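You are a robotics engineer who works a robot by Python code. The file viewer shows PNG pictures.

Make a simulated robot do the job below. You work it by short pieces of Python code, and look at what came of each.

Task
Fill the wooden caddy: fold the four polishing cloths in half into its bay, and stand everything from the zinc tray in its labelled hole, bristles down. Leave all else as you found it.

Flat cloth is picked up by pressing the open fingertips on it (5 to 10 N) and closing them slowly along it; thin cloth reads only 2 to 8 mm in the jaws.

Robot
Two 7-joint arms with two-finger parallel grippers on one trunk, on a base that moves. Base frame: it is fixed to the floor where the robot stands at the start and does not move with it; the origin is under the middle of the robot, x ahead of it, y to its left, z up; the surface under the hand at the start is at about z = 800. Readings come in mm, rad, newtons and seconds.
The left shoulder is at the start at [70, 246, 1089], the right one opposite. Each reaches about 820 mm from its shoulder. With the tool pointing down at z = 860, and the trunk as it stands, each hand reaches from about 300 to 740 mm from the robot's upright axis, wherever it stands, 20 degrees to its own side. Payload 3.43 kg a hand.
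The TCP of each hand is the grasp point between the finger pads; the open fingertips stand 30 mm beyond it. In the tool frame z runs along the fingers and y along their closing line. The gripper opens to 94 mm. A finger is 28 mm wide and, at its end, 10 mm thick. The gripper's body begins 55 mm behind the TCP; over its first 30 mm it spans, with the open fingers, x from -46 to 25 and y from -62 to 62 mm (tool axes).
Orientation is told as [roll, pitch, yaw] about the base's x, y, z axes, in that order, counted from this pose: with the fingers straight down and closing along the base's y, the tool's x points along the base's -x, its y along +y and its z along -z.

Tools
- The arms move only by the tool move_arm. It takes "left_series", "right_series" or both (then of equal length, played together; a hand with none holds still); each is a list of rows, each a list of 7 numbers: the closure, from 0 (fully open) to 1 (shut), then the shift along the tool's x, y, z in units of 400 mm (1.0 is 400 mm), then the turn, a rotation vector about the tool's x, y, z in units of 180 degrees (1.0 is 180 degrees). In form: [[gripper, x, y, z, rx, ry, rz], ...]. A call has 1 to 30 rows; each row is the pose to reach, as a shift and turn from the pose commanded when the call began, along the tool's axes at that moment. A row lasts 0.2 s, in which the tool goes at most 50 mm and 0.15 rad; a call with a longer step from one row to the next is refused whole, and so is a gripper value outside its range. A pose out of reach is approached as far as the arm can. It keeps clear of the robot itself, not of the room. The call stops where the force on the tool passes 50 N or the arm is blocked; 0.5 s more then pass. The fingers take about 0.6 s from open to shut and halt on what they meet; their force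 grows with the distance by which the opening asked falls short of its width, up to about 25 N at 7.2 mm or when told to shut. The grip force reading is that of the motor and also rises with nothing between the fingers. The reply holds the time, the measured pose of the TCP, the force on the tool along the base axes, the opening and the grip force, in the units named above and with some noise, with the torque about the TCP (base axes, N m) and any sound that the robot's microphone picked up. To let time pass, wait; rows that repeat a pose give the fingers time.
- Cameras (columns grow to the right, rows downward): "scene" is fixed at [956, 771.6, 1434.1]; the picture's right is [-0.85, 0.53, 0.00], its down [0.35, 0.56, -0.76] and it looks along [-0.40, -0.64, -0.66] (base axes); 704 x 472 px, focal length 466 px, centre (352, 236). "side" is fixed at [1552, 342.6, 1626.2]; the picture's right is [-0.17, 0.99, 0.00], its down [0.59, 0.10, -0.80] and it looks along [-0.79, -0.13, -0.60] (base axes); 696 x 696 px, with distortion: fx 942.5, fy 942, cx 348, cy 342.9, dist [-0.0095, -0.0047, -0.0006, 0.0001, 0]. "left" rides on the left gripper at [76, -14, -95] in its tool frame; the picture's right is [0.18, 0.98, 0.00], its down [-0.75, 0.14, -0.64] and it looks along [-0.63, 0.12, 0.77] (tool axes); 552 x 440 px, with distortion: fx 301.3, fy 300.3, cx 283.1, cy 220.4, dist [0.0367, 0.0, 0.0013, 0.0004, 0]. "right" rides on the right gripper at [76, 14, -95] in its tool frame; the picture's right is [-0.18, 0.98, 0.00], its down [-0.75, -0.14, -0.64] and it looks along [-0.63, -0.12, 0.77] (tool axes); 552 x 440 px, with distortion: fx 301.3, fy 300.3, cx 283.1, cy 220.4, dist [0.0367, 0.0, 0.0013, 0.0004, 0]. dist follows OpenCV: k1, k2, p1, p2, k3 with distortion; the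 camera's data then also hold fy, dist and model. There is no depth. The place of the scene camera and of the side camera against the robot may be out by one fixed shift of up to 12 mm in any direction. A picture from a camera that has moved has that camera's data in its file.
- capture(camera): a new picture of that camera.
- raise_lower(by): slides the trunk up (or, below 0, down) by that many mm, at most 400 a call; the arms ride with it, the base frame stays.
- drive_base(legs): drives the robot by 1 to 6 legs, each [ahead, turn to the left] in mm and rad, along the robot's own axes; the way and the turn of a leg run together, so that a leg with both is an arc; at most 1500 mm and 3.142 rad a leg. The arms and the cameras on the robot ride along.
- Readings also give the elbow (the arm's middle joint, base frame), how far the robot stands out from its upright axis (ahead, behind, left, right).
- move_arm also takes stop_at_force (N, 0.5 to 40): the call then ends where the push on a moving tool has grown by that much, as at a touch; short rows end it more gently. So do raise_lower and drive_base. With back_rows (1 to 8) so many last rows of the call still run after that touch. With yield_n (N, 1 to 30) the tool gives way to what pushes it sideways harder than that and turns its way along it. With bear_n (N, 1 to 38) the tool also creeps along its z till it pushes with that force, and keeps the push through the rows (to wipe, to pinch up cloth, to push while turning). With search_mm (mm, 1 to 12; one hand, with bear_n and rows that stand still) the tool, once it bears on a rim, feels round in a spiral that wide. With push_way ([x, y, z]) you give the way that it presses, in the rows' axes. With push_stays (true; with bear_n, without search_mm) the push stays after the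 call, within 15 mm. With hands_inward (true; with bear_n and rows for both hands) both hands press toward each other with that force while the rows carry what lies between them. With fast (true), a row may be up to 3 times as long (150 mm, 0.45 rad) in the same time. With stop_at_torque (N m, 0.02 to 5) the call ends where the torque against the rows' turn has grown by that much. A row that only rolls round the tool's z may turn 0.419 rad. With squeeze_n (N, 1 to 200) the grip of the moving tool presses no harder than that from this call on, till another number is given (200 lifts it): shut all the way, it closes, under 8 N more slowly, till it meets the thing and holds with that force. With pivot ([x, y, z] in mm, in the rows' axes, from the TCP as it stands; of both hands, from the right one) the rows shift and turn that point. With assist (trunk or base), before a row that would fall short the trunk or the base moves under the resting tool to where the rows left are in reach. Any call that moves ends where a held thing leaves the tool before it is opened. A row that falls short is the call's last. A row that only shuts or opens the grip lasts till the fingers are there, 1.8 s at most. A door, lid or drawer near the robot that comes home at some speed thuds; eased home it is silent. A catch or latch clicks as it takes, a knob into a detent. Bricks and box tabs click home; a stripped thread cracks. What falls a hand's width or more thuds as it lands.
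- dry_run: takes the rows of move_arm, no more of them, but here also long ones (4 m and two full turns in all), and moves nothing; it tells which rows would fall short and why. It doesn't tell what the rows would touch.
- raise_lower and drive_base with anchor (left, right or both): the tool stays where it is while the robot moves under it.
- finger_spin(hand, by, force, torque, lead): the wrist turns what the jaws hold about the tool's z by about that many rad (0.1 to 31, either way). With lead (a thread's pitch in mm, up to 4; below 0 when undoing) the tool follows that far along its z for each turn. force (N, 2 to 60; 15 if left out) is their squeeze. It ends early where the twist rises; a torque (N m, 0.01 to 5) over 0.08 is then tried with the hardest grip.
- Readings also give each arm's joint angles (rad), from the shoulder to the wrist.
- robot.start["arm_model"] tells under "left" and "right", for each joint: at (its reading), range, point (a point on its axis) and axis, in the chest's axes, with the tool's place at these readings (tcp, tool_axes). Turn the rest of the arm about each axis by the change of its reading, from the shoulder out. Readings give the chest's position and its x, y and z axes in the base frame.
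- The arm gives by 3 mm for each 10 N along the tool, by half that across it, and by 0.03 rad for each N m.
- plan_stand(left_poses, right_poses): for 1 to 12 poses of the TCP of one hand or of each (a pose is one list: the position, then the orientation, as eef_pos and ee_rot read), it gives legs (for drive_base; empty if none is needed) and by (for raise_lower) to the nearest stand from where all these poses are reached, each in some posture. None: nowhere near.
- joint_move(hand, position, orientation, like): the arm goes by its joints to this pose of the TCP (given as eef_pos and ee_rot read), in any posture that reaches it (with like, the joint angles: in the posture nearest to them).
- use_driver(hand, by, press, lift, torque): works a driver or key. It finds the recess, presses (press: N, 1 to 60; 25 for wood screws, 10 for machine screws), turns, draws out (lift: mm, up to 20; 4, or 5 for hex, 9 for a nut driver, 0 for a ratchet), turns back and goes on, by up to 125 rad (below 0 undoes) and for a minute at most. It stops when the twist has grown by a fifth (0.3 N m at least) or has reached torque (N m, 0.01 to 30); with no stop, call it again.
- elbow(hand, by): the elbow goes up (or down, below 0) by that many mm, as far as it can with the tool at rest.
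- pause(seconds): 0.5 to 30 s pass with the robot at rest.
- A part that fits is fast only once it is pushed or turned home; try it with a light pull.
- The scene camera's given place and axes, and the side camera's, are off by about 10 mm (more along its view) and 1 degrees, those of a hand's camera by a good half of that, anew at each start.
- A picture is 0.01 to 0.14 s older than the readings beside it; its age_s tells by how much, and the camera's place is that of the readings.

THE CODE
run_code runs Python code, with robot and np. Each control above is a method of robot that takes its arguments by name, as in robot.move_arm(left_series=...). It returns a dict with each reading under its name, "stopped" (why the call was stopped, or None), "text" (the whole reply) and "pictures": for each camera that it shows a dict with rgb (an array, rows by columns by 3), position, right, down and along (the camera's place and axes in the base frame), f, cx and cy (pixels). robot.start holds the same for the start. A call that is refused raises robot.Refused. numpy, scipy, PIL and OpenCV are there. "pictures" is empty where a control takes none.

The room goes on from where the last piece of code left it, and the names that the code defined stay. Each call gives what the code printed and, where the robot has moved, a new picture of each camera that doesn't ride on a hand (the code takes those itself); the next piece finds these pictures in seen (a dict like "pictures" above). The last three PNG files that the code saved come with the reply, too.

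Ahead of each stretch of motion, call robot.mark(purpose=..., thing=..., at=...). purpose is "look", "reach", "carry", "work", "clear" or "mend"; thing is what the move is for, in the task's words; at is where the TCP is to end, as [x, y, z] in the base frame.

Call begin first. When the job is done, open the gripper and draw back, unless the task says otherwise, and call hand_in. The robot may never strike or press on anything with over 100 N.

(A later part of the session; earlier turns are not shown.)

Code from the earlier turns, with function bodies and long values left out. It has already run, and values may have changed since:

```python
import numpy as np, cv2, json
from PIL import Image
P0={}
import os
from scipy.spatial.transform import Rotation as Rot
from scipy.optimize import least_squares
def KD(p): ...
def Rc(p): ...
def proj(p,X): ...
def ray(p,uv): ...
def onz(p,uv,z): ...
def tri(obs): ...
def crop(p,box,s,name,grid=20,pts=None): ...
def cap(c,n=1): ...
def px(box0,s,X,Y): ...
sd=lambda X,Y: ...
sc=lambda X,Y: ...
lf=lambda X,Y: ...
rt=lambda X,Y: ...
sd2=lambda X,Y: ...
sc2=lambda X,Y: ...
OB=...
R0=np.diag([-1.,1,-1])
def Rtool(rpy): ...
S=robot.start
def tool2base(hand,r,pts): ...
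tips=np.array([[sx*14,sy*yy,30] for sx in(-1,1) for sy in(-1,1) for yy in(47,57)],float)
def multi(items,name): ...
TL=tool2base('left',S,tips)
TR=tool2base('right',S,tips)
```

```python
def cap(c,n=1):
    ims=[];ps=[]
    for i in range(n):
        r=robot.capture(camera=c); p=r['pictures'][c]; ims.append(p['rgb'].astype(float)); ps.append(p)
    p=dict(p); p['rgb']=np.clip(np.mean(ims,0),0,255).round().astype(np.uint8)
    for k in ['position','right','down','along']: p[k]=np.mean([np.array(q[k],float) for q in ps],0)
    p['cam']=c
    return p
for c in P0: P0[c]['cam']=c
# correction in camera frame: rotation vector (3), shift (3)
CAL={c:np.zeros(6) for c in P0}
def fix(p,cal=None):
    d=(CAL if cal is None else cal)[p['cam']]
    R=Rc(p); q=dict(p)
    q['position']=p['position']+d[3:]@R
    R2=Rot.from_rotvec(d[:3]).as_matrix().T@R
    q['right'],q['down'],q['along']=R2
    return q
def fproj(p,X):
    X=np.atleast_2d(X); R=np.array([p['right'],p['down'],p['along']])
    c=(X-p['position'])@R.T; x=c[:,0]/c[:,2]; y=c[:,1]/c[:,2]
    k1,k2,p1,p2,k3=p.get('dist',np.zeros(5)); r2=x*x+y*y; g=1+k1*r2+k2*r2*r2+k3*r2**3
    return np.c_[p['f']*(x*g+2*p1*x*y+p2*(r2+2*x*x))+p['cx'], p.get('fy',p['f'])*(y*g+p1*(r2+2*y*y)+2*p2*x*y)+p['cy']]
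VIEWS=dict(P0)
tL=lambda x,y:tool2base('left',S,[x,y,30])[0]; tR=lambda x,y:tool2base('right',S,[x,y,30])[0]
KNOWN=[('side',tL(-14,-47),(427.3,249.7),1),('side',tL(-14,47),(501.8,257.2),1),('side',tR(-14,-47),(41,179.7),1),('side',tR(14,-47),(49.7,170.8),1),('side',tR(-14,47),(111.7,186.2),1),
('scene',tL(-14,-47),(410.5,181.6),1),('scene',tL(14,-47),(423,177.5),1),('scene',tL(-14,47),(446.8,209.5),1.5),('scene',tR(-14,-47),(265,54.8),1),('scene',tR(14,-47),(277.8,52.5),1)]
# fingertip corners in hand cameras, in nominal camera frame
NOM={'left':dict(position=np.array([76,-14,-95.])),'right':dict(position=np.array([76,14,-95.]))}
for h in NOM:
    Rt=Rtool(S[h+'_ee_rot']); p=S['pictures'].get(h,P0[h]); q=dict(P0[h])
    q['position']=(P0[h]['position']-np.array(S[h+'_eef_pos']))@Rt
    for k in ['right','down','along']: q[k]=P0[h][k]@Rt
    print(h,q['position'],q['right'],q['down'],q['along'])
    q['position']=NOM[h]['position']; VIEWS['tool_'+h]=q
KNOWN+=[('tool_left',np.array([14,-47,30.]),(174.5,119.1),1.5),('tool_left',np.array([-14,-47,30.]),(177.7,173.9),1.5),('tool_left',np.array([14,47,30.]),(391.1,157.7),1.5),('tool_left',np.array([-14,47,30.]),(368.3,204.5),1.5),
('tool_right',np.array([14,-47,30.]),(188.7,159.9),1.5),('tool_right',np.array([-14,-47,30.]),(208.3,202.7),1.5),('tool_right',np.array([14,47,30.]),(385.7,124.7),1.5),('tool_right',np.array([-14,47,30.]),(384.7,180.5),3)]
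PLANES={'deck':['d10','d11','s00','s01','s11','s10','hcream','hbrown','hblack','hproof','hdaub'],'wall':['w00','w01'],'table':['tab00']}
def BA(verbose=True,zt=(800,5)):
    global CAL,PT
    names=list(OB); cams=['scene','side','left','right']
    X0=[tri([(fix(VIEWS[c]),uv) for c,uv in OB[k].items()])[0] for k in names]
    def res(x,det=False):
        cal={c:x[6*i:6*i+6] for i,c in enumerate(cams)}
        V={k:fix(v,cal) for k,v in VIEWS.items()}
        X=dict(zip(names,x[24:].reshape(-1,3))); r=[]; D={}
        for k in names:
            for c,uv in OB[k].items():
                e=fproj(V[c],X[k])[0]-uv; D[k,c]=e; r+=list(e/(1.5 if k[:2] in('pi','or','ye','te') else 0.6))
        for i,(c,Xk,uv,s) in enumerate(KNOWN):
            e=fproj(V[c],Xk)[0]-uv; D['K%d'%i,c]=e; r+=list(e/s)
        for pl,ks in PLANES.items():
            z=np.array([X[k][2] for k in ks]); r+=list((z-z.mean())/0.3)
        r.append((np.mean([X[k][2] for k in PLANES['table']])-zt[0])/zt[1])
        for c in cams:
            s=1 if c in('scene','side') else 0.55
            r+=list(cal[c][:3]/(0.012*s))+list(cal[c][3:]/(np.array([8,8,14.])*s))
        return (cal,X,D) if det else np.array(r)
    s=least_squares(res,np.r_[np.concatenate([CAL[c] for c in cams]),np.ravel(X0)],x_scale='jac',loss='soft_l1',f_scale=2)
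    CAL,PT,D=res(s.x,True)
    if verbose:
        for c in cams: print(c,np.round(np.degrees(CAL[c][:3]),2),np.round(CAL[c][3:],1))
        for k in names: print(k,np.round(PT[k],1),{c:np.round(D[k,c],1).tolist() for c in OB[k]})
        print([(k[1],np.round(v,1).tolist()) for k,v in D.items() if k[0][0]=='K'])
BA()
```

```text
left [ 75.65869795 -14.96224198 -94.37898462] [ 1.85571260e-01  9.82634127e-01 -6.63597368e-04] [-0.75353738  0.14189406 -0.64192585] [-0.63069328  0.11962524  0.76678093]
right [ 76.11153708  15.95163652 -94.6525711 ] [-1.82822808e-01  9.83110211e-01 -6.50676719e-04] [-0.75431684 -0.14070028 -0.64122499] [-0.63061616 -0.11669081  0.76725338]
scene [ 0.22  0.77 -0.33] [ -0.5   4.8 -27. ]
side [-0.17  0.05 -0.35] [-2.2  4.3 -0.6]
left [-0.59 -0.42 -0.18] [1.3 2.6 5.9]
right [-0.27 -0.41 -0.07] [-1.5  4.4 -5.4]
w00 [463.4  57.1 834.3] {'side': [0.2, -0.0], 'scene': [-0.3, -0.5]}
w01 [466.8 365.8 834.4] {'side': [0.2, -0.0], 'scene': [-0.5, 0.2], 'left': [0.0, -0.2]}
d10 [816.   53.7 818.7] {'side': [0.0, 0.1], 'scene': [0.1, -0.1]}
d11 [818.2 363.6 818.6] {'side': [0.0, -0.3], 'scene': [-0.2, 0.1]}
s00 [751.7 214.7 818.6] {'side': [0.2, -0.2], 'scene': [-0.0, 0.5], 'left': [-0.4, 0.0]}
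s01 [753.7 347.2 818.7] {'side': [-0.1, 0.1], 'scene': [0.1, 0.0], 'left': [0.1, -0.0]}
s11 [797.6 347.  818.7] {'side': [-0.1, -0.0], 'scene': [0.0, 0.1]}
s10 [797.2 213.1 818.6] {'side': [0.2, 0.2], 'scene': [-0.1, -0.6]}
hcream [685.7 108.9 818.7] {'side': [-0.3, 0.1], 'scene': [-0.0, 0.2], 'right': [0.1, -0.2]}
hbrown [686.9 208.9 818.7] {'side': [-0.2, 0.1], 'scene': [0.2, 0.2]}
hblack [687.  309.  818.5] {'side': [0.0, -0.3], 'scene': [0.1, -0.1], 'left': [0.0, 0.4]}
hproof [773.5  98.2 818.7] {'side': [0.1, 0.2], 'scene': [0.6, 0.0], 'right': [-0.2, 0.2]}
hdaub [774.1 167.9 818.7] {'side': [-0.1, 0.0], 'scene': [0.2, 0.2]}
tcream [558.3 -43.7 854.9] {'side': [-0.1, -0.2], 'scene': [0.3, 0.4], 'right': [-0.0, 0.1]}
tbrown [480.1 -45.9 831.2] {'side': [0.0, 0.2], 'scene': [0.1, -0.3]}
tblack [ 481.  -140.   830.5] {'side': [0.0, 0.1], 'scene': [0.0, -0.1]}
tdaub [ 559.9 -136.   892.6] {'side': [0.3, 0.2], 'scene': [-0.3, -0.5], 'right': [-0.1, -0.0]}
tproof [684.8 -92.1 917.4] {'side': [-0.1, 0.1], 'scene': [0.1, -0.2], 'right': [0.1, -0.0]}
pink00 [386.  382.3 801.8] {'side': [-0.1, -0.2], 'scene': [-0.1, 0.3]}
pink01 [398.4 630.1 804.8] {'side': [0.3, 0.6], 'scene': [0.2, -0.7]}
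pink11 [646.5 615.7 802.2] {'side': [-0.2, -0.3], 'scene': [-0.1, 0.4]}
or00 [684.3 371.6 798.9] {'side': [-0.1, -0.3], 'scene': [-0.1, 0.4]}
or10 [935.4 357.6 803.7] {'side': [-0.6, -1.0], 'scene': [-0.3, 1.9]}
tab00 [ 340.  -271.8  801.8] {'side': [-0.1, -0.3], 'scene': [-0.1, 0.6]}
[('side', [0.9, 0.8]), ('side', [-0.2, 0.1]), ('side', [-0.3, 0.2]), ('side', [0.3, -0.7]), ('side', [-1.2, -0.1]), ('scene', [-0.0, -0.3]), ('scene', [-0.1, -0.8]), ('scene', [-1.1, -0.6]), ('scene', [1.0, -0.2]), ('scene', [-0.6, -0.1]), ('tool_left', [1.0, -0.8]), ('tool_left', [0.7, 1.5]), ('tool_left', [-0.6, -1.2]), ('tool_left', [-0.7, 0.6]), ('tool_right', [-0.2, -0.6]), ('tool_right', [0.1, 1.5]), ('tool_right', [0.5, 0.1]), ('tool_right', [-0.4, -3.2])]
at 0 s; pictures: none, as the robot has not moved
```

```python
def topdown(p,z,xr,yr,s=1.0,name=None,grid=50,pts=None):
    # picture: up = +x, left = +y (as the robot sees it)
    q=fix(p); xs=np.arange(xr[1],xr[0],-1/s); ys=np.arange(yr[1],yr[0],-1/s)
    Y,X=np.meshgrid(ys,xs); W=np.c_[X.ravel(),Y.ravel(),np.full(X.size,z)]
    uv=fproj(q,W); bad=((W-q['position'])@q['along'])<10; uv[bad]=-10
    m=uv.reshape(X.shape+(2,)).astype(np.float32)
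    im=cv2.remap(p['rgb'],m[...,0],m[...,1],cv2.INTER_CUBIC)
    if grid:
        ov=im.copy()
        for x in range(int(np.ceil(xr[0]/grid))*grid,int(xr[1]),grid):
            r=int(round((xr[1]-x)*s)); cv2.line(ov,(0,r),(im.shape[1],r),(255,255,255),1); cv2.putText(im,str(x),(2,r-2),0,0.4,(255,255,0),1);cv2.putText(ov,str(x),(2,r-2),0,0.4,(255,255,0),1)
        for y in range(int(np.ceil(yr[0]/grid))*grid,int(yr[1]),grid):
            c=int(round((yr[1]-y)*s)); cv2.line(ov,(c,0),(c,im.shape[0]),(255,255,255),1); cv2.putText(im,str(y),(c+2,12),0,0.4,(255,255,0),1);cv2.putText(ov,str(y),(c+2,12),0,0.4,(255,255,0),1)
        im=cv2.addWeighted(im,0.75,ov,0.25,0)
    if pts is not None:
        for x,y in np.array(pts)[:,:2]: cv2.circle(im,(int(round((yr[1]-y)*s)),int(round((xr[1]-x)*s))),2,(255,0,0),-1)
    if name: Image.fromarray(im).save(name)
    return im
topdown(P0['scene'],801,(280,1150),(-320,1000),1.1,'a.png')
topdown(P0['left'],801,(280,1150),(-320,1000),1.1,'b.png')
im=P0['scene']['rgb'].astype(float)/255
q=dict(P0['scene']); q['rgb']=(im**0.55*255).astype(np.uint8)
q2=dict(P0['side']); q2['rgb']=((P0['side']['rgb']/255.)**0.55*255).astype(np.uint8)
multi([(q,(410,60,620,330),3,None),(q2,(170,60,430,330),3,None)],'c.png')
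```

```text
at 0 s; pictures: a.png, b.png, c.png
```

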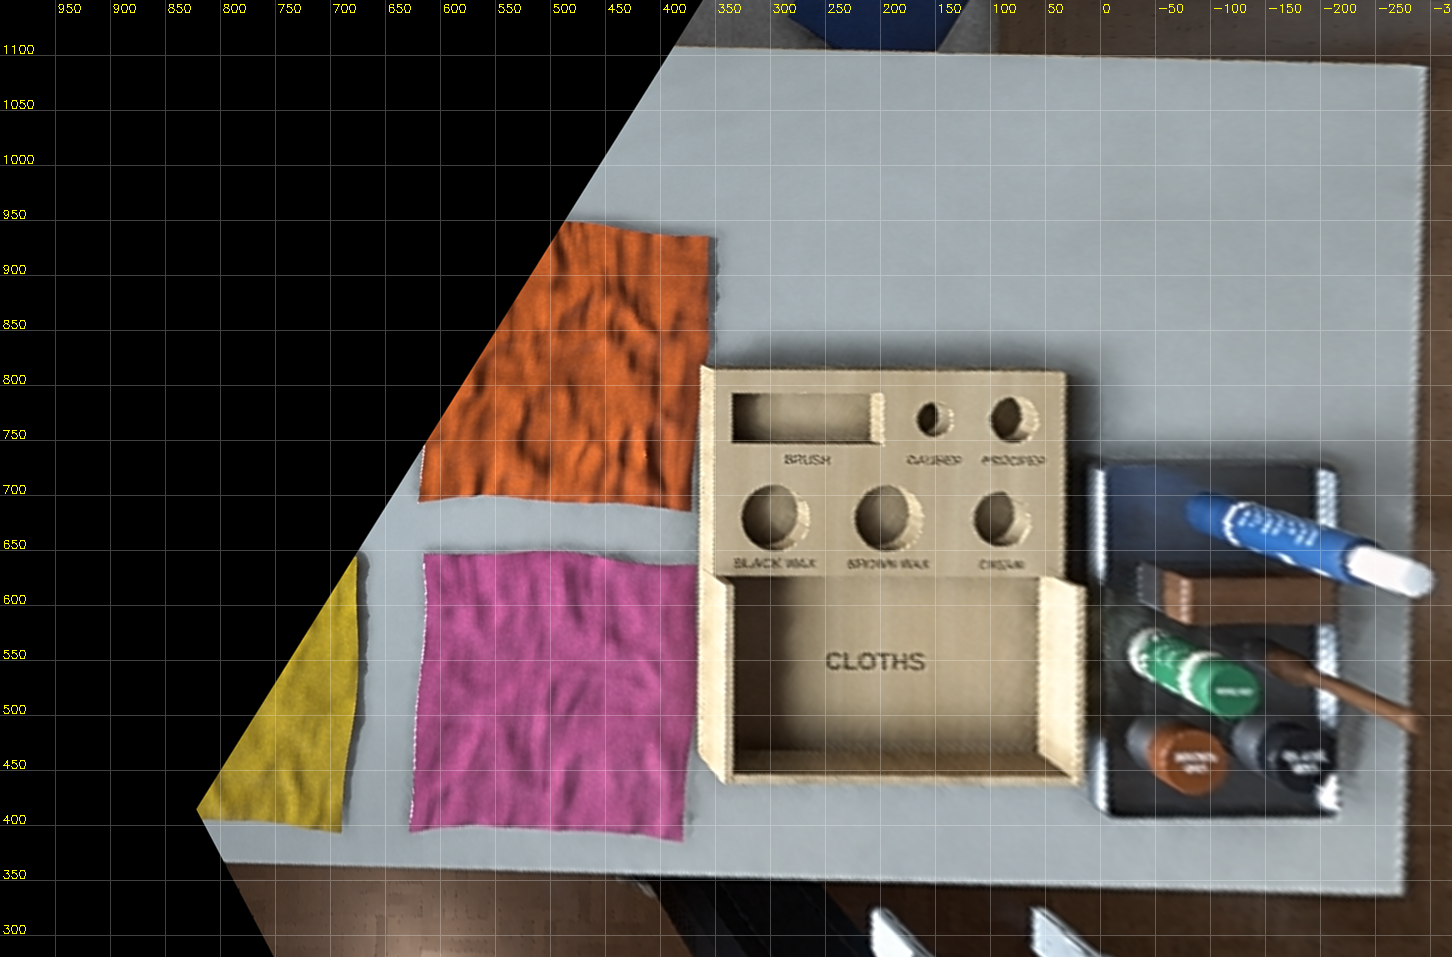

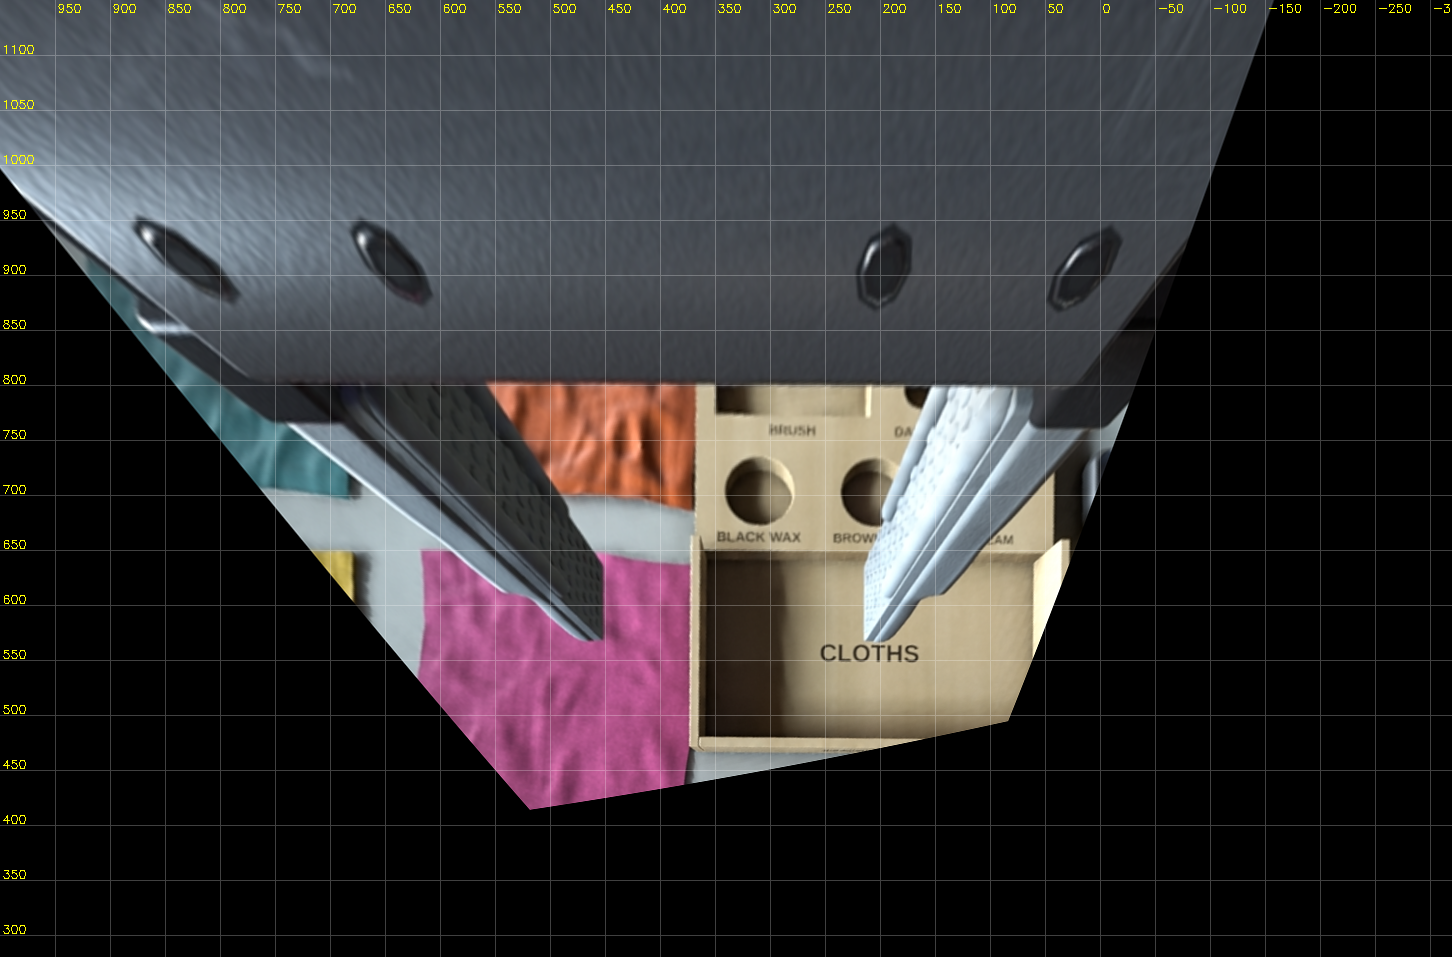

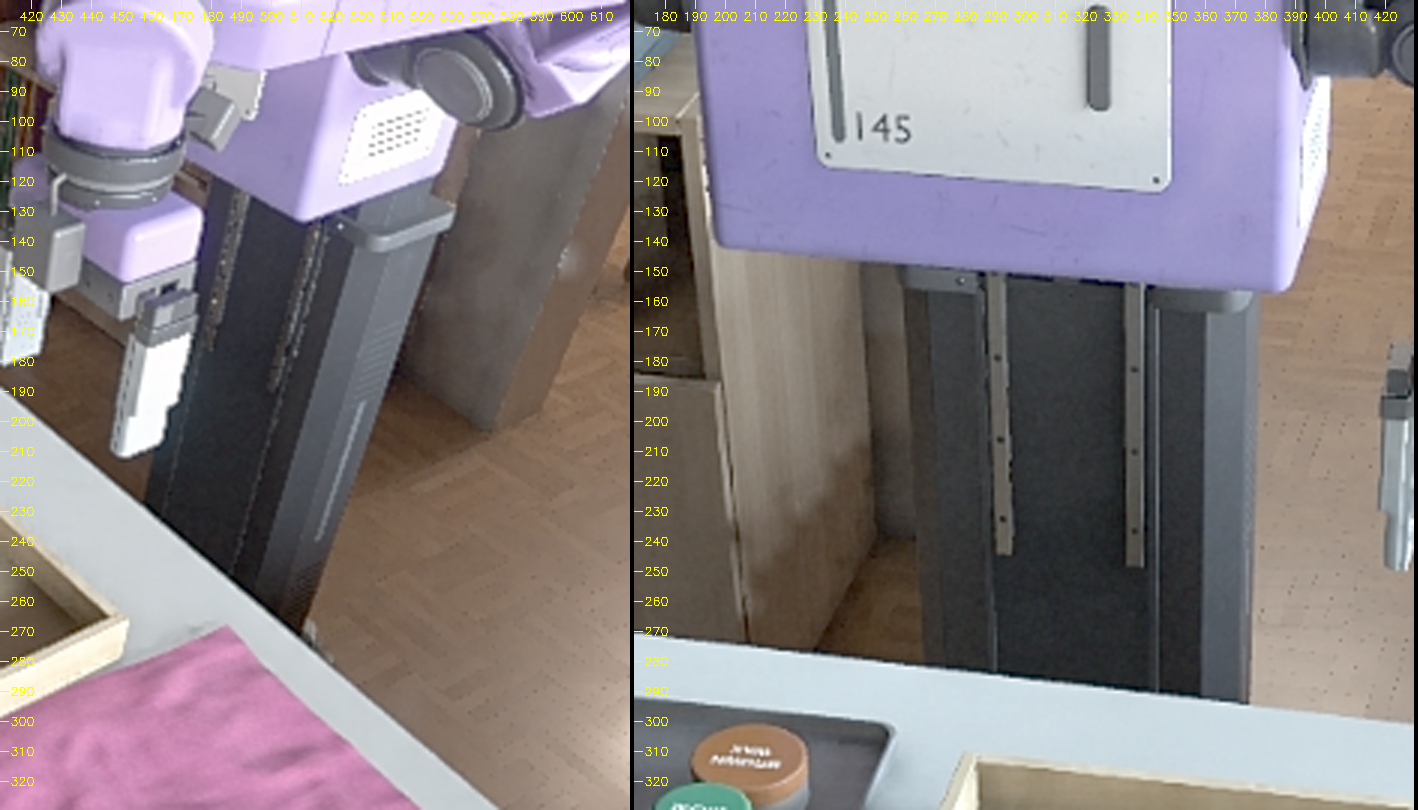

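```python
F={k:fix(v) for k,v in P0.items()}
print('chest corner',tri([(F['side'],(387,156)),(F['scene'],(510,133))]))
print('rail end L',tri([(F['side'],(336.5,248)),(F['scene'],(500.5,190))]))
print('rail end R',tri([(F['side'],(292.5,244)),(F['scene'],(478,176))]))
AM=robot.start['arm_model']
def rotm(a,t):
    a=np.array(a)/np.linalg.norm(a); K=np.array([[0,-a[2],a[1]],[a[2],0,-a[0]],[-a[1],a[0],0]])
    return np.eye(3)+np.sin(t)*K+(1-np.cos(t))*K@K
def FK(h,q):
    m=AM[h]; R=np.eye(3); t=np.zeros(3); pts=[]
    for i in range(7):
        p=np.array(m['point'][i]); pts.append(R@p+t)
        Ri=rotm(m['axis'][i],q[i]-m['at'][i]); t=R@(p-Ri@p)+t; R=R@Ri
    return R@np.array(m['tcp'])+t, R@np.array(m['tool_axes']).T, np.array(pts)
for h in AM:
    P=np.array(AM[h]['point']); print(h,np.linalg.norm(P[3]-P[1]),np.linalg.norm(P[5]-P[3]))
    q=list(AM[h]['at']); q[3]=0.035; print(np.linalg.norm(FK(h,q)[2][5]-FK(h,q)[2][1]))
    for e in (0.2,0.3,0.4,0.5,0.7,1.0,2.0,2.5):
        q[3]=e; print(e,round(np.linalg.norm(FK(h,q)[2][5]-FK(h,q)[2][1])),end='; ')
hp=np.pi/2
def pair(x,y,z,d=100): return [x,y+d,z,0,0,-hp],[x,y-d,z,0,0,hp]
sets={'bay':[pair(480,210,980),pair(620,210,845)],'pink':[pair(520,498,832),pair(520,498,980)],'orange':[pair(818,488,832),pair(818,488,980)],'yellow':[pair(525,810,832),pair(525,810,980)],'teal':[pair(826,805,832),pair(826,805,960)]}
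for combo in [['bay'],['pink'],['orange'],['yellow'],['teal'],['bay','pink'],['bay','pink','orange'],['bay','pink','yellow'],['bay','pink','orange','yellow','teal']]:
    ps=sum([sets[k] for k in combo],[])
    try:
        r=robot.plan_stand(left_poses=[p[0] for p in ps],right_poses=[p[1] for p in ps]); print(combo,r['text'] if r else r)
    except Exception as e: print(combo,e)
```

```text
chest corner (array([129.57880029, 165.8938195 , 928.85842758]), [array([0.1, 0.5]), array([ 0.1, -0.4])])
rail end L (array([-56.11320493,  46.38818267, 627.77492821]), [array([0. , 0.2]), array([ 0. , -0.1])])
rail end R (array([-46.1642353 , -42.20939067, 632.96774747]), [array([0.1, 0.5]), array([ 0.1, -0.3])])
left 291.0422134330345 335.8199964266571
624.9772371969391
0.2 627; 0.3 626; 0.4 623; 0.5 619; 0.7 607; 1.0 576; 2.0 389; 2.5 257; right 291.07693141161155 335.82069620557934
625.0133502354047
0.2 627; 0.3 626; 0.4 623; 0.5 619; 0.7 607; 1.0 577; 2.0 389; 2.5 257; ['bay'] legs: [[0.0, 0.464], [167.7, 0.0], [0.0, -0.464]]
by: 0.0
['pink'] legs: [[0.0, 0.785], [318.2, 0.0], [0.0, -0.785]]
by: 0.0
['orange'] legs: [[0.0, 0.983], [540.8, 0.0], [0.0, -0.983]]
by: 0.0
['yellow'] legs: [[0.0, 1.166], [571.2, 0.0], [0.0, -1.166]]
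by: 0.0
['teal'] legs: [[0.0, 1.012], [707.5, 0.0], [0.0, -1.012]]
by: 0.0
['bay', 'pink'] legs: [[0.0, 1.107], [335.4, 0.0], [0.0, -1.107]]
by: 0.0
['bay', 'pink', 'orange'] legs: [[0.0, 1.166], [571.2, 0.0], [0.0, -1.166]]
by: 0.0
['bay', 'pink', 'yellow'] legs: [[0.0, 1.166], [571.2, 0.0], [0.0, -1.166]]
by: 0.0
['bay', 'pink', 'orange', 'yellow', 'teal'] legs: None
by: None
at 0 s; pictures: scene, side
```

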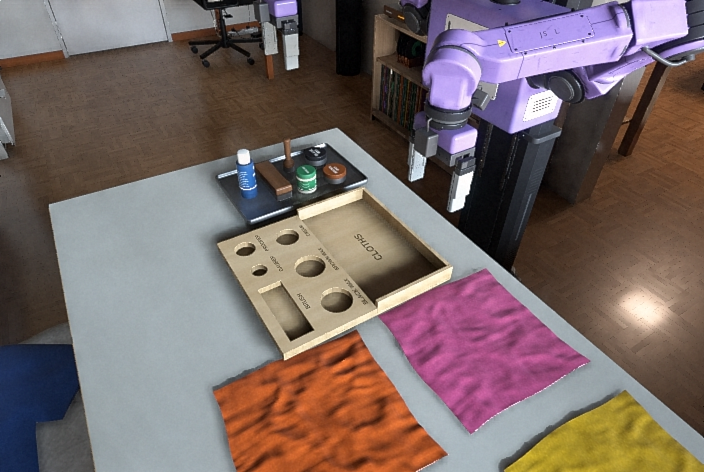

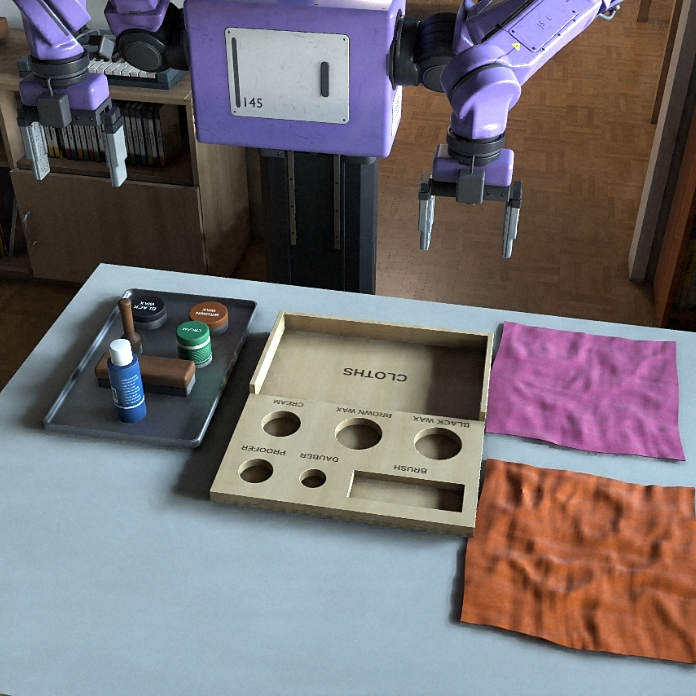

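```python
print('gray',onz(F['scene'],(573,203),0),onz(F['scene'],(545,187),0),'leg',onz(F['scene'],(622,155),0))
print('door',onz(F['side'],(630,283),0),onz(F['side'],(655,290),0),'shelf',onz(F['side'],(668,325),0),onz(F['side'],(250,245),0))
topdown(P0['scene'],0,(-1200,500),(-1200,1400),0.45,'a.png',grid=200)
topdown(P0['side'],0,(-1200,500),(-1200,1400),0.45,'b.png',grid=200)
print(robot.capture(camera='side').keys())
def rows_from(p0,R0_,poses):
    out=[]
    for g,p,R in poses:
        out.append([float(g)]+list(((np.array(p)-p0)@R0_)/400)+list(Rot.from_matrix(R0_.T@R).as_rotvec()/np.pi))
    return out
def Rz(a): return Rot.from_euler('z',a).as_matrix()
def Ry(a): return Rot.from_euler('y',a).as_matrix()
def Rx(a): return Rot.from_euler('x',a).as_matrix()
def pairpose(x,y,z,d=100,tilt=0,yaw=0):
    c=np.array([x,y,z],float); e=Rz(yaw)@np.array([0,d,0.])
    return (c+e,Rz(yaw)@Ry(tilt)@Rz(-hp)@R0),(c-e,Rz(yaw)@Ry(tilt)@Rz(hp)@R0)
def emul(base,seq):
    B=np.array([base[0],base[1],base[3] if len(base)>3 else 0]); Rb=Rz(base[2])
    ser={}
    for i,h in enumerate(['left','right']):
        ser[h+'_series']=rows_from(np.array(S[h+'_eef_pos']),Rtool(S[h+'_ee_rot']),[(0,Rb.T@(s[i][0]-B),Rb.T@s[i][1]) for s in seq])
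    return robot.dry_run(**ser)['text']
lay=[pairpose(480,210,980),pairpose(490,210,935),pairpose(560,210,880,tilt=0.3),pairpose(610,210,843,tilt=0.55),pairpose(640,210,900,tilt=0.4)]
def pick(x,y): return [pairpose(x,y,960),pairpose(x,y,830),pairpose(x,y,970)]
for base in [(190,470,0),(215,480,0),(230,490,0)]:
    for nm,xy in [('pink',(520,498)),('orange',(818,488)),('yellow',(525,810))]:
        print(base,nm,emul(base,pick(*xy)+lay))
```

```text
gray [-1079.06829234  -238.96060932     0.        ] [-1070.49915327  -415.68623456     0.        ] leg [-1746.11186832  -401.38316871     0.        ]
door [-1030.35821264   803.22752314     0.        ] [-1003.64199427   877.3046953      0.        ] shelf [-819.44463826  898.93260217    0.        ] [-1041.57167095  -425.24165446     0.        ]
dict_keys(['stopped', 'text', 'taken', 'pictures'])
(190, 470, 0) pink right hand would fall short: row 4 (row 4: joint 4 at its end (1 is at the shoulder); short by 134.0 mm and 0.0 rad; another posture of the arm reaches the last pose; with assist the robot looks for a place from which the rows are in reach)
(190, 470, 0) orange every row is in reach
(190, 470, 0) yellow left hand would fall short: row 4, 5 (row 4: the arm would meet the other arm; short by 33.0 mm and 0.0 rad; no clear posture reaches the last pose from here; it does with the base 100.0 mm ahead and 0.0 to the left; it does with the tool turned by [0.0, -0.262, 0.0] rad about the base axes; with assist the robot looks for a place from which the rows are in reach)
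right hand would fall short: row 1, 2, 3, 4, 5 (row 1: the arm would meet the robot's body; short by 22.0 mm and 0.07 rad; another posture of the arm reaches the last pose; with assist the robot looks for a place from which the rows are in reach)
(215, 480, 0) pink left hand would fall short: row 4, 5, 6 (row 4: the arm would meet the other arm; short by 97.0 mm and 0.0 rad; the last pose is in reach with the trunk moved by 50.0 mm; with assist the robot looks for a place from which the rows are in reach)
right hand would fall short: row 4, 5, 6 (row 4: joint 4 at its end (1 is at the shoulder); short by 216.0 mm and 0.0 rad; another posture of the arm reaches the last pose; with assist the robot looks for a place from which the rows are in reach)
(215, 480, 0) orange right hand would fall short: row 4, 5 (row 4: joint 4, 6 at its end (1 is at the shoulder); short by 23.0 mm and 0.0 rad; another posture of the arm reaches the last pose; with assist the robot looks for a place from which the rows are in reach)
(215, 480, 0) yellow left hand would fall short: row 4, 5, 6 (row 4: joint 4 at its end (1 is at the shoulder); short by 487.0 mm and 0.0 rad; the last pose is in reach with the trunk moved by 50.0 mm; with assist the robot looks for a place from which the rows are in reach)
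right hand would fall short: row 1, 2, 3, 4, 5, 6 (row 1: the arm would meet the robot's body; short by 11.0 mm and 0.035 rad; another posture of the arm reaches the last pose; with assist the robot looks for a place from which the rows are in reach)
(230, 490, 0) pink left hand would fall short: row 4, 5, 6 (row 4: the arm would meet the other arm; short by 133.0 mm and 0.0 rad; another posture of the arm reaches the last pose; with assist the robot looks for a place from which the rows are in reach)
right hand would fall short: row 4, 5, 6 (row 4: joint 4 at its end (1 is at the shoulder); short by 249.0 mm and 0.0 rad; another posture of the arm reaches the last pose; with assist the robot looks for a place from which the rows are in reach)
(230, 490, 0) orange right hand would fall short: row 4, 5 (row 4: joint 4 at its end (1 is at the shoulder); short by 46.0 mm and 0.0 rad; another posture of the arm reaches the last pose; with assist the robot looks for a place from which the rows are in reach)
(230, 490, 0) yellow left hand would fall short: row 4, 5, 6 (row 4: joint 4 at its end (1 is at the shoulder); short by 530.0 mm and 0.0 rad; another posture of the arm reaches the last pose; with assist the robot looks for a place from which the rows are in reach)
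right hand would fall short: row 4, 5, 6 (row 4: joint 4 at its end (1 is at the shoulder); short by 267.0 mm and 0.0 rad; another posture of the arm reaches the last pose; with assist the robot looks for a place from which the rows are in reach)
at 0 s; pictures: scene, side, a.png, b.png
```

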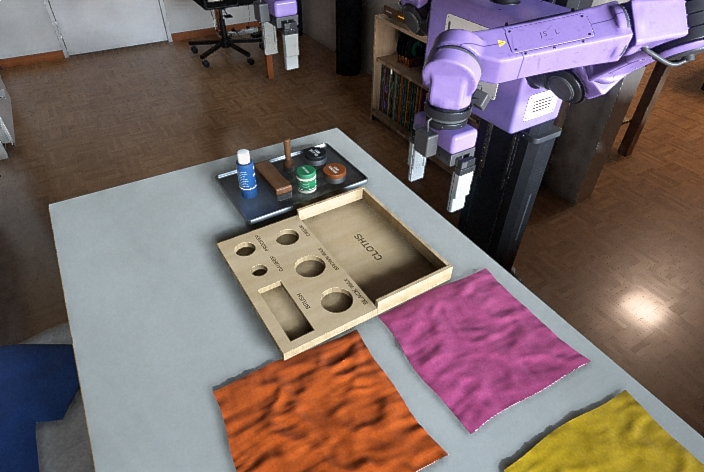

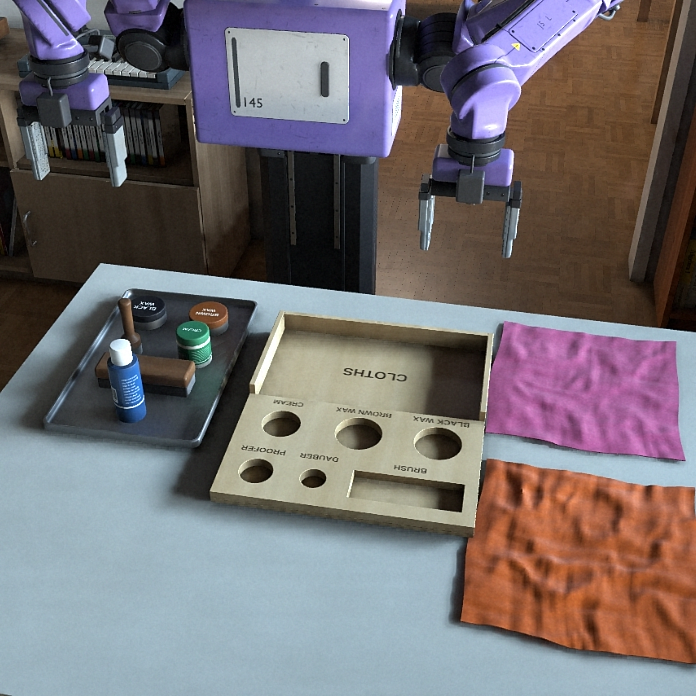

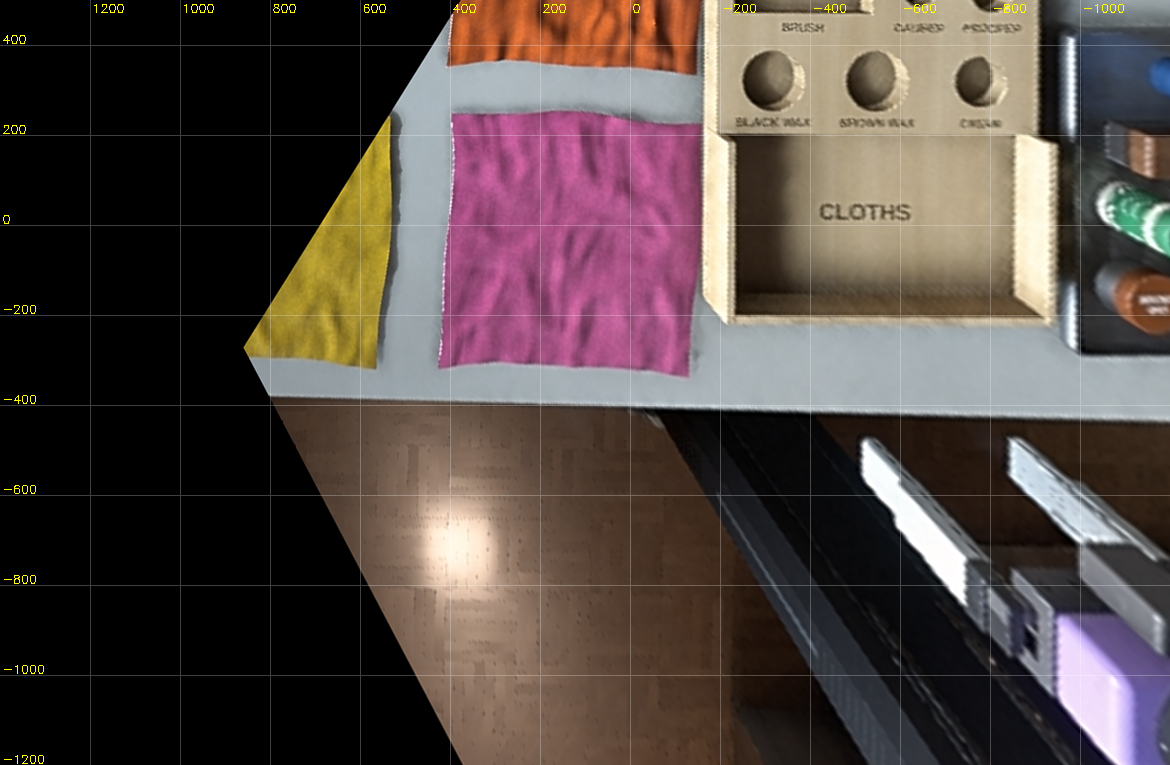

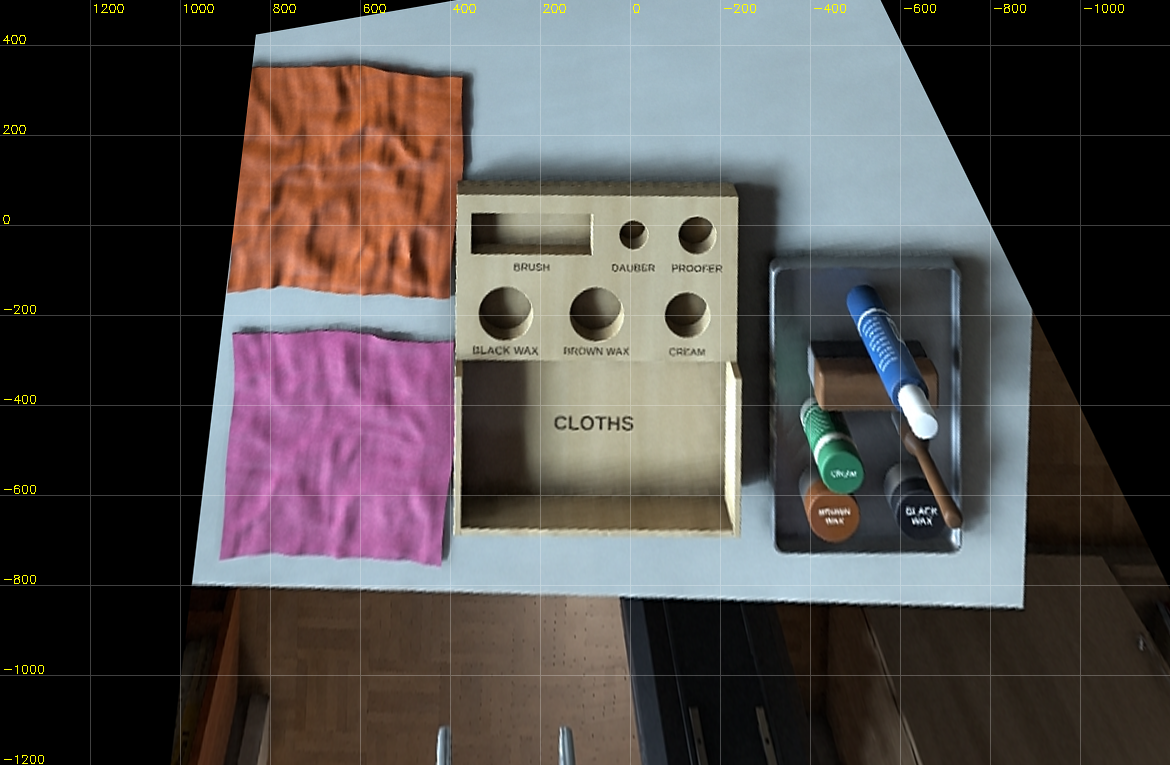

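```python
def margin(base,seq,dz=0):
    B=np.array([base[0],base[1],1089.4+dz]); Rb=Rz(base[2]); m=1e9
    for s in seq:
        for i,sy in enumerate([246,-246]):
            w=Rb.T@(s[i][0]-190*s[i][1][:,2]-B); d=np.linalg.norm(w-[70,sy,0])
            m=min(m,625-d,(d-262),(w[0]-270) if abs(w[1])<300 else 99)
    return m
PH={'lay':[pairpose(485,210,965),pairpose(490,210,935),pairpose(560,210,880,tilt=0.3),pairpose(610,210,843,tilt=0.5)],'pink':pick(520,498),'orange':pick(818,488),'yellow':pick(525,810),'teal':pick(826,805)}
hs=np.radians(np.arange(-50,51,5))
for bx in (140,160,180,200,220):
    for by in (420,470,520,570,620):
        o=[]
        for k,s in PH.items():
            ms=[margin((bx,by,h),s) for h in hs]; i=int(np.argmax(ms)); o.append('%s %d@%d (%d)'%(k,ms[i],round(np.degrees(hs[i])),margin((bx,by,0),s)))
        print(bx,by,' | '.join(o))
```

```text
140 420 lay 59@-15 (13) | pink 83@5 (61) | orange -14@5 (-23) | yellow 110@30 (0) | teal -119@20 (-191)
140 470 lay 46@-15 (-17) | pink 77@5 (75) | orange -8@0 (-8) | yellow 134@25 (41) | teal -95@15 (-159)
140 520 lay 19@-20 (-49) | pink 77@0 (77) | orange -12@0 (-12) | yellow 159@25 (82) | teal -72@15 (-130)
140 570 lay -2@-20 (-84) | pink 84@-5 (62) | orange -12@-5 (-28) | yellow 139@20 (72) | teal -59@10 (-102)
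140 620 lay -34@-25 (-121) | pink 98@-10 (54) | orange -25@-5 (-47) | yellow 125@15 (61) | teal -39@10 (-77)
160 420 lay 70@-15 (8) | pink 67@10 (41) | orange 5@5 (-4) | yellow 118@30 (9) | teal -100@20 (-176)
160 470 lay 60@-15 (-1) | pink 60@5 (56) | orange 10@0 (10) | yellow 151@30 (52) | teal -80@15 (-144)
160 520 lay 39@-20 (-35) | pink 59@0 (59) | orange 6@0 (6) | yellow 141@25 (71) | teal -53@15 (-113)
160 570 lay 10@-20 (-70) | pink 65@-5 (43) | orange 7@-5 (-9) | yellow 120@20 (53) | teal -42@10 (-85)
160 620 lay -16@-25 (-108) | pink 78@-10 (35) | orange -7@-5 (-29) | yellow 105@15 (42) | teal -19@10 (-60)
180 420 lay 54@-20 (-11) | pink 52@10 (22) | orange 25@5 (13) | yellow 124@30 (18) | teal -81@20 (-161)
180 470 lay 69@-20 (6) | pink 43@5 (38) | orange 29@0 (29) | yellow 148@30 (62) | teal -65@15 (-128)
180 520 lay 58@-20 (-21) | pink 41@0 (41) | orange 25@0 (25) | yellow 123@30 (54) | teal -33@15 (-97)
180 570 lay 22@-20 (-57) | pink 48@-10 (24) | orange 27@-5 (8) | yellow 102@20 (34) | teal -25@15 (-69)
180 620 lay 2@-25 (-95) | pink 62@-15 (15) | orange 10@-5 (-11) | yellow 86@15 (23) | teal 0@10 (-43)
200 420 lay 35@-20 (-30) | pink 38@10 (4) | orange 44@5 (32) | yellow 141@35 (27) | teal -63@20 (-147)
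200 470 lay 55@-25 (-11) | pink 27@5 (21) | orange 48@0 (48) | yellow 133@35 (55) | teal -47@20 (-113)
200 520 lay 69@-20 (-7) | pink 24@-5 (23) | orange 44@0 (44) | yellow 106@30 (37) | teal -17@15 (-82)
200 570 lay 39@-25 (-44) | pink 34@-10 (5) | orange 46@-5 (27) | yellow 83@25 (16) | teal -6@15 (-52)
200 620 lay 15@-25 (-83) | pink 44@-15 (-3) | orange 28@-10 (6) | yellow 66@15 (3) | teal 17@10 (-25)
220 420 lay 16@-25 (-49) | pink 21@10 (-14) | orange 64@5 (50) | yellow 146@35 (35) | teal -49@20 (-132)
220 470 lay 39@-30 (-29) | pink 12@5 (3) | orange 67@0 (67) | yellow 117@40 (35) | teal -28@20 (-98)
220 520 lay 58@-25 (-5) | pink 8@-5 (6) | orange 63@0 (63) | yellow 89@30 (20) | teal -2@15 (-66)
220 570 lay 58@-25 (-31) | pink 20@-10 (-12) | orange 66@-5 (45) | yellow 65@25 (-1) | teal 13@15 (-36)
220 620 lay 26@-25 (-71) | pink 25@-15 (-22) | orange 48@-10 (24) | yellow 47@20 (-15) | teal 34@10 (-8)
at 0 s; pictures: none, as the robot has not moved
```

```python
lay=[pairpose(520,350,975),pairpose(485,210,965),pairpose(490,210,935),pairpose(560,210,880,tilt=0.3),pairpose(610,210,843,tilt=0.5),pairpose(630,210,900,tilt=0.3)]
for base in [(180,470,-0.087),(175,465,-0.087),(180,470,-0.14)]:
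    print(base,[round(margin(base,PH[k])) for k in PH])
    print('   ',emul(base,pick(520,498)+lay+pick(818,488)+lay))
print(emul((180,470,0.45),pick(525,810)))
print(emul((180+120*np.cos(0.45),470+120*np.sin(0.45),0.45),pick(826,805)))
for d in (100,130,160):
    for h in (0.35,0.45,0.55): print(d,h,round(margin((180+d*np.cos(h),470+d*np.sin(h),h),PH['teal'])))
```

```text
(180, 470, -0.087) [24, 17, 8, 47, -149]
    every row is in reach
(175, 465, -0.087) [26, 20, 1, 40, -156]
    every row is in reach
(180, 470, -0.14) [35, 4, -6, 38, -160]
    right hand would fall short: row 10, 11, 12 (row 10: the arm is stretched; short by 5.0 mm and 0.0 rad; another posture of the arm reaches the last pose; with assist the robot looks for a place from which the rows are in reach)
every row is in reach
every row is in reach
100 0.35 32
100 0.45 5
100 0.55 -23
130 0.35 61
130 0.45 34
130 0.55 5
160 0.35 91
160 0.45 63
160 0.55 33
at 0 s; pictures: scene, side
```

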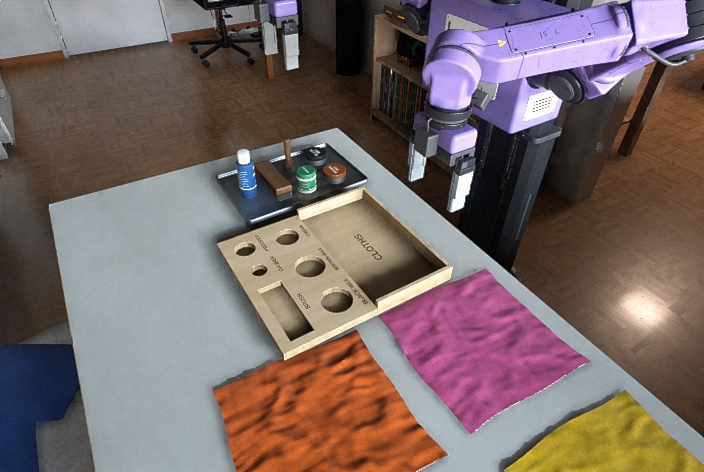

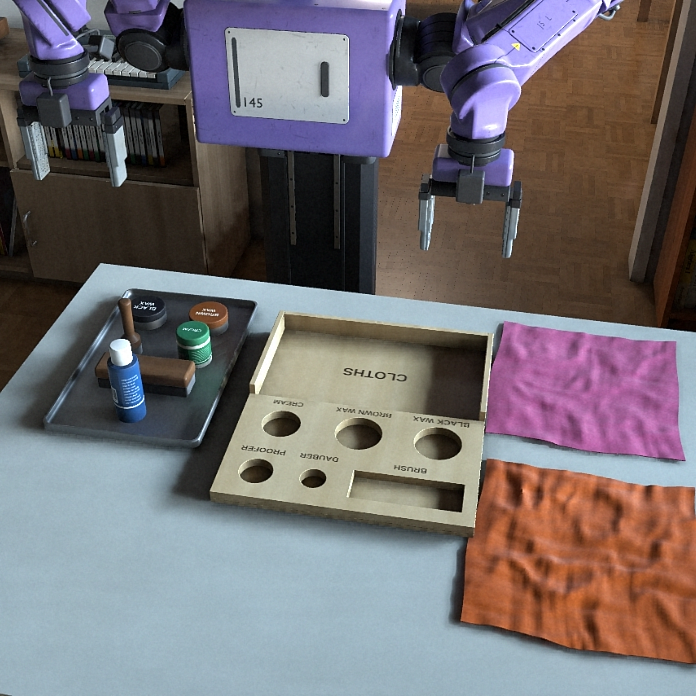

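```python
LAST=S
def brief(r,hands=('left','right')):
    print('t',r['time'],'stopped:',r['stopped'],'base',r.get('robot x, y, heading'),'chest',r.get('chest position'))
    for h in hands: print(' ',h,r[h+'_eef_pos'],r[h+'_ee_rot'],'F',r[h+'_wrist_force'],'M',r[h+'_moment'],'open',r[h+'_opening'],'g',r[h+'_grasp_force'])
    known=('time','left_','right_','trunk','robot x','stands','chest')
    ex=[l for l in r['text'].split('\n') if not l.startswith(known)]
    if ex: print('  >>',ex)
robot.mark(purpose='reach',thing='pink polishing cloth',at=[520,598,832])
r=robot.drive_base(legs=[[0,1.198],[502,0]]); LAST=r; brief(r)
for c in ('left','right'):
    VIEWS[c+'1']=cap(c,3); Image.fromarray(VIEWS[c+'1']['rgb']).save(c+'.png')
S1=r
topdown(VIEWS['right1'],801,(280,1150),(300,1300),1.1,'a.png')
```

```text
t 6.4 stopped: None base [171.5, 472.4, 1.234] chest [170.6, 473.5, 1089.4]
  left [37.2, 1046.2, 1016.3] [0.002, 0.002, 1.229] F [-0.3, 0.3, 0.2] M [-0.04, -0.04, 0.0] open 93.9 g 0.1
  right [519.0, 920.9, 1093.1] [0.004, 0.0, 1.225] F [0.3, 0.1, 0.0] M [-0.01, 0.03, 0.0] open 93.9 g 0.1
at 6 s; pictures: scene, side, left.png, right.png, a.png
```

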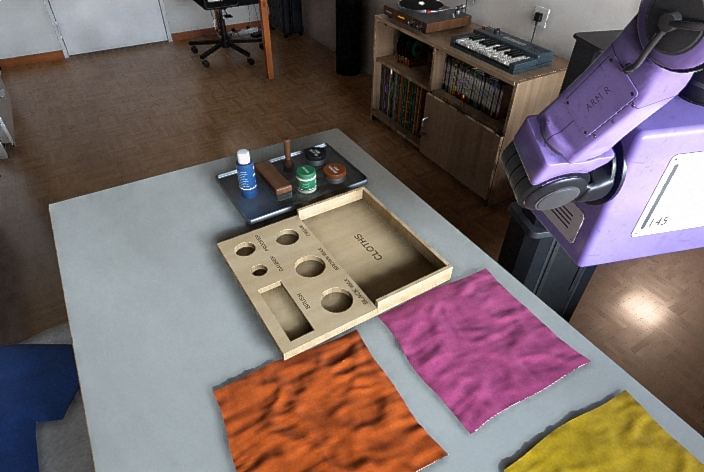

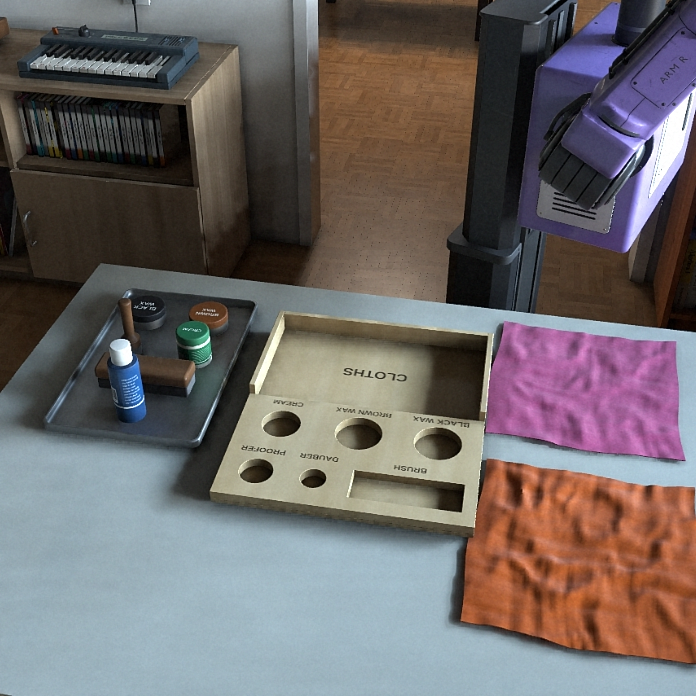

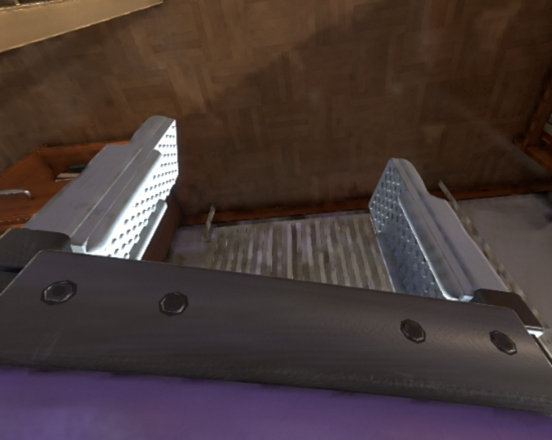

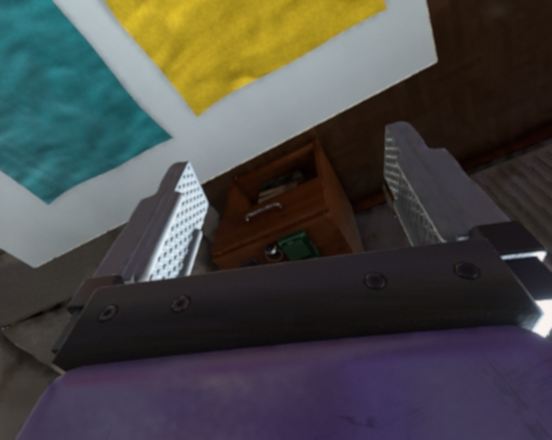

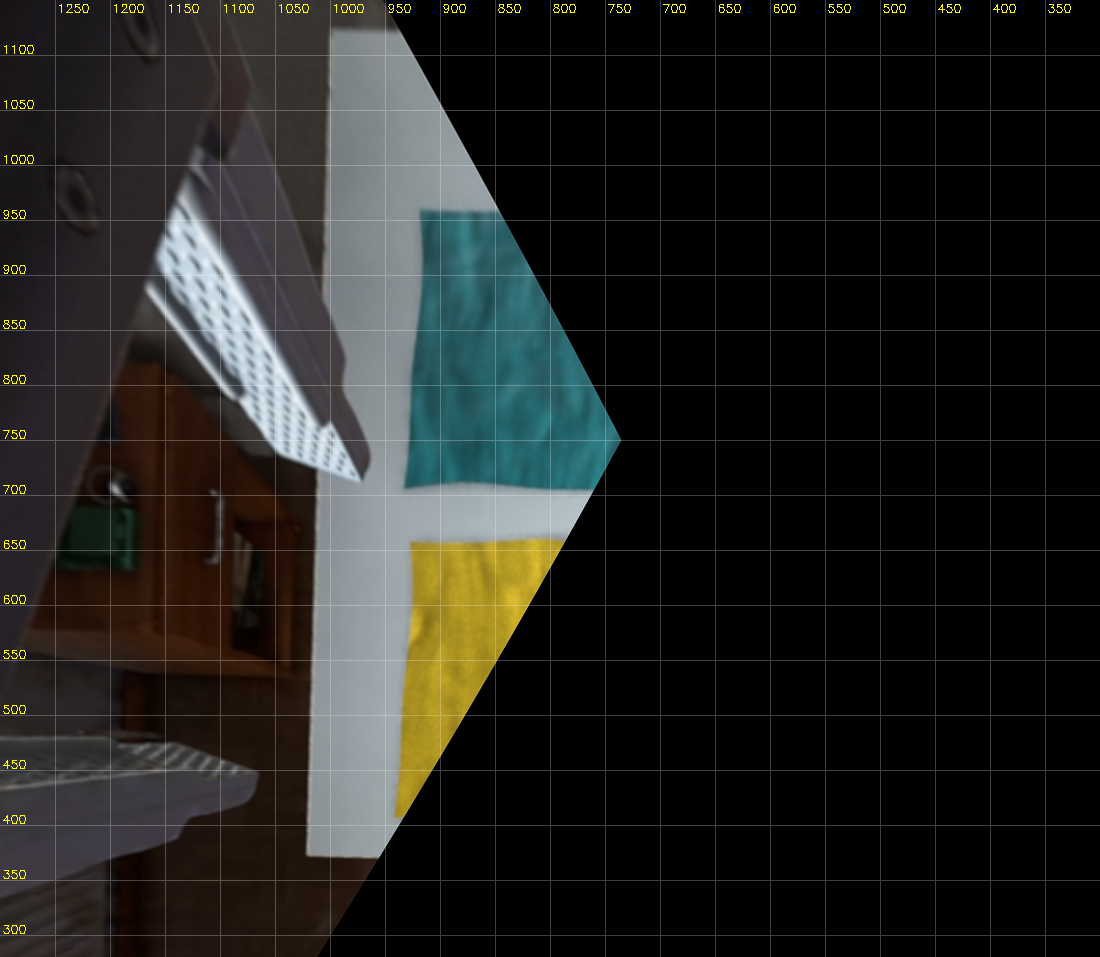

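```python
r=robot.drive_base(legs=[[8,-1.265]]); LAST=r; brief(r)
for c in ('left','right'):
    VIEWS[c+'2']=cap(c,3); Image.fromarray(VIEWS[c+'2']['rgb']).save(c+'.png')
S2=r
a=topdown(VIEWS['left2'],801,(330,1000),(0,1050),0.9); b=topdown(VIEWS['right2'],801,(330,1000),(0,1050),0.9)
Image.fromarray(np.vstack([a,b])).save('a.png')
```

```text
t 10.1 stopped: None base [178.9, 477.2, -0.043] chest [177.0, 477.3, 1089.4]
  left [686.8, 770.8, 1016.5] [0.002, 0.002, -0.047] F [-0.1, -0.2, 0.2] M [0.05, -0.03, 0.02] open 93.9 g 0.1
  right [706.0, 273.0, 1093.8] [0.004, 0.0, -0.052] F [-0.2, -0.4, -0.5] M [0.04, -0.02, 0.01] open 93.9 g 0.1
at 10 s; pictures: scene, side, left.png, right.png, a.png
```

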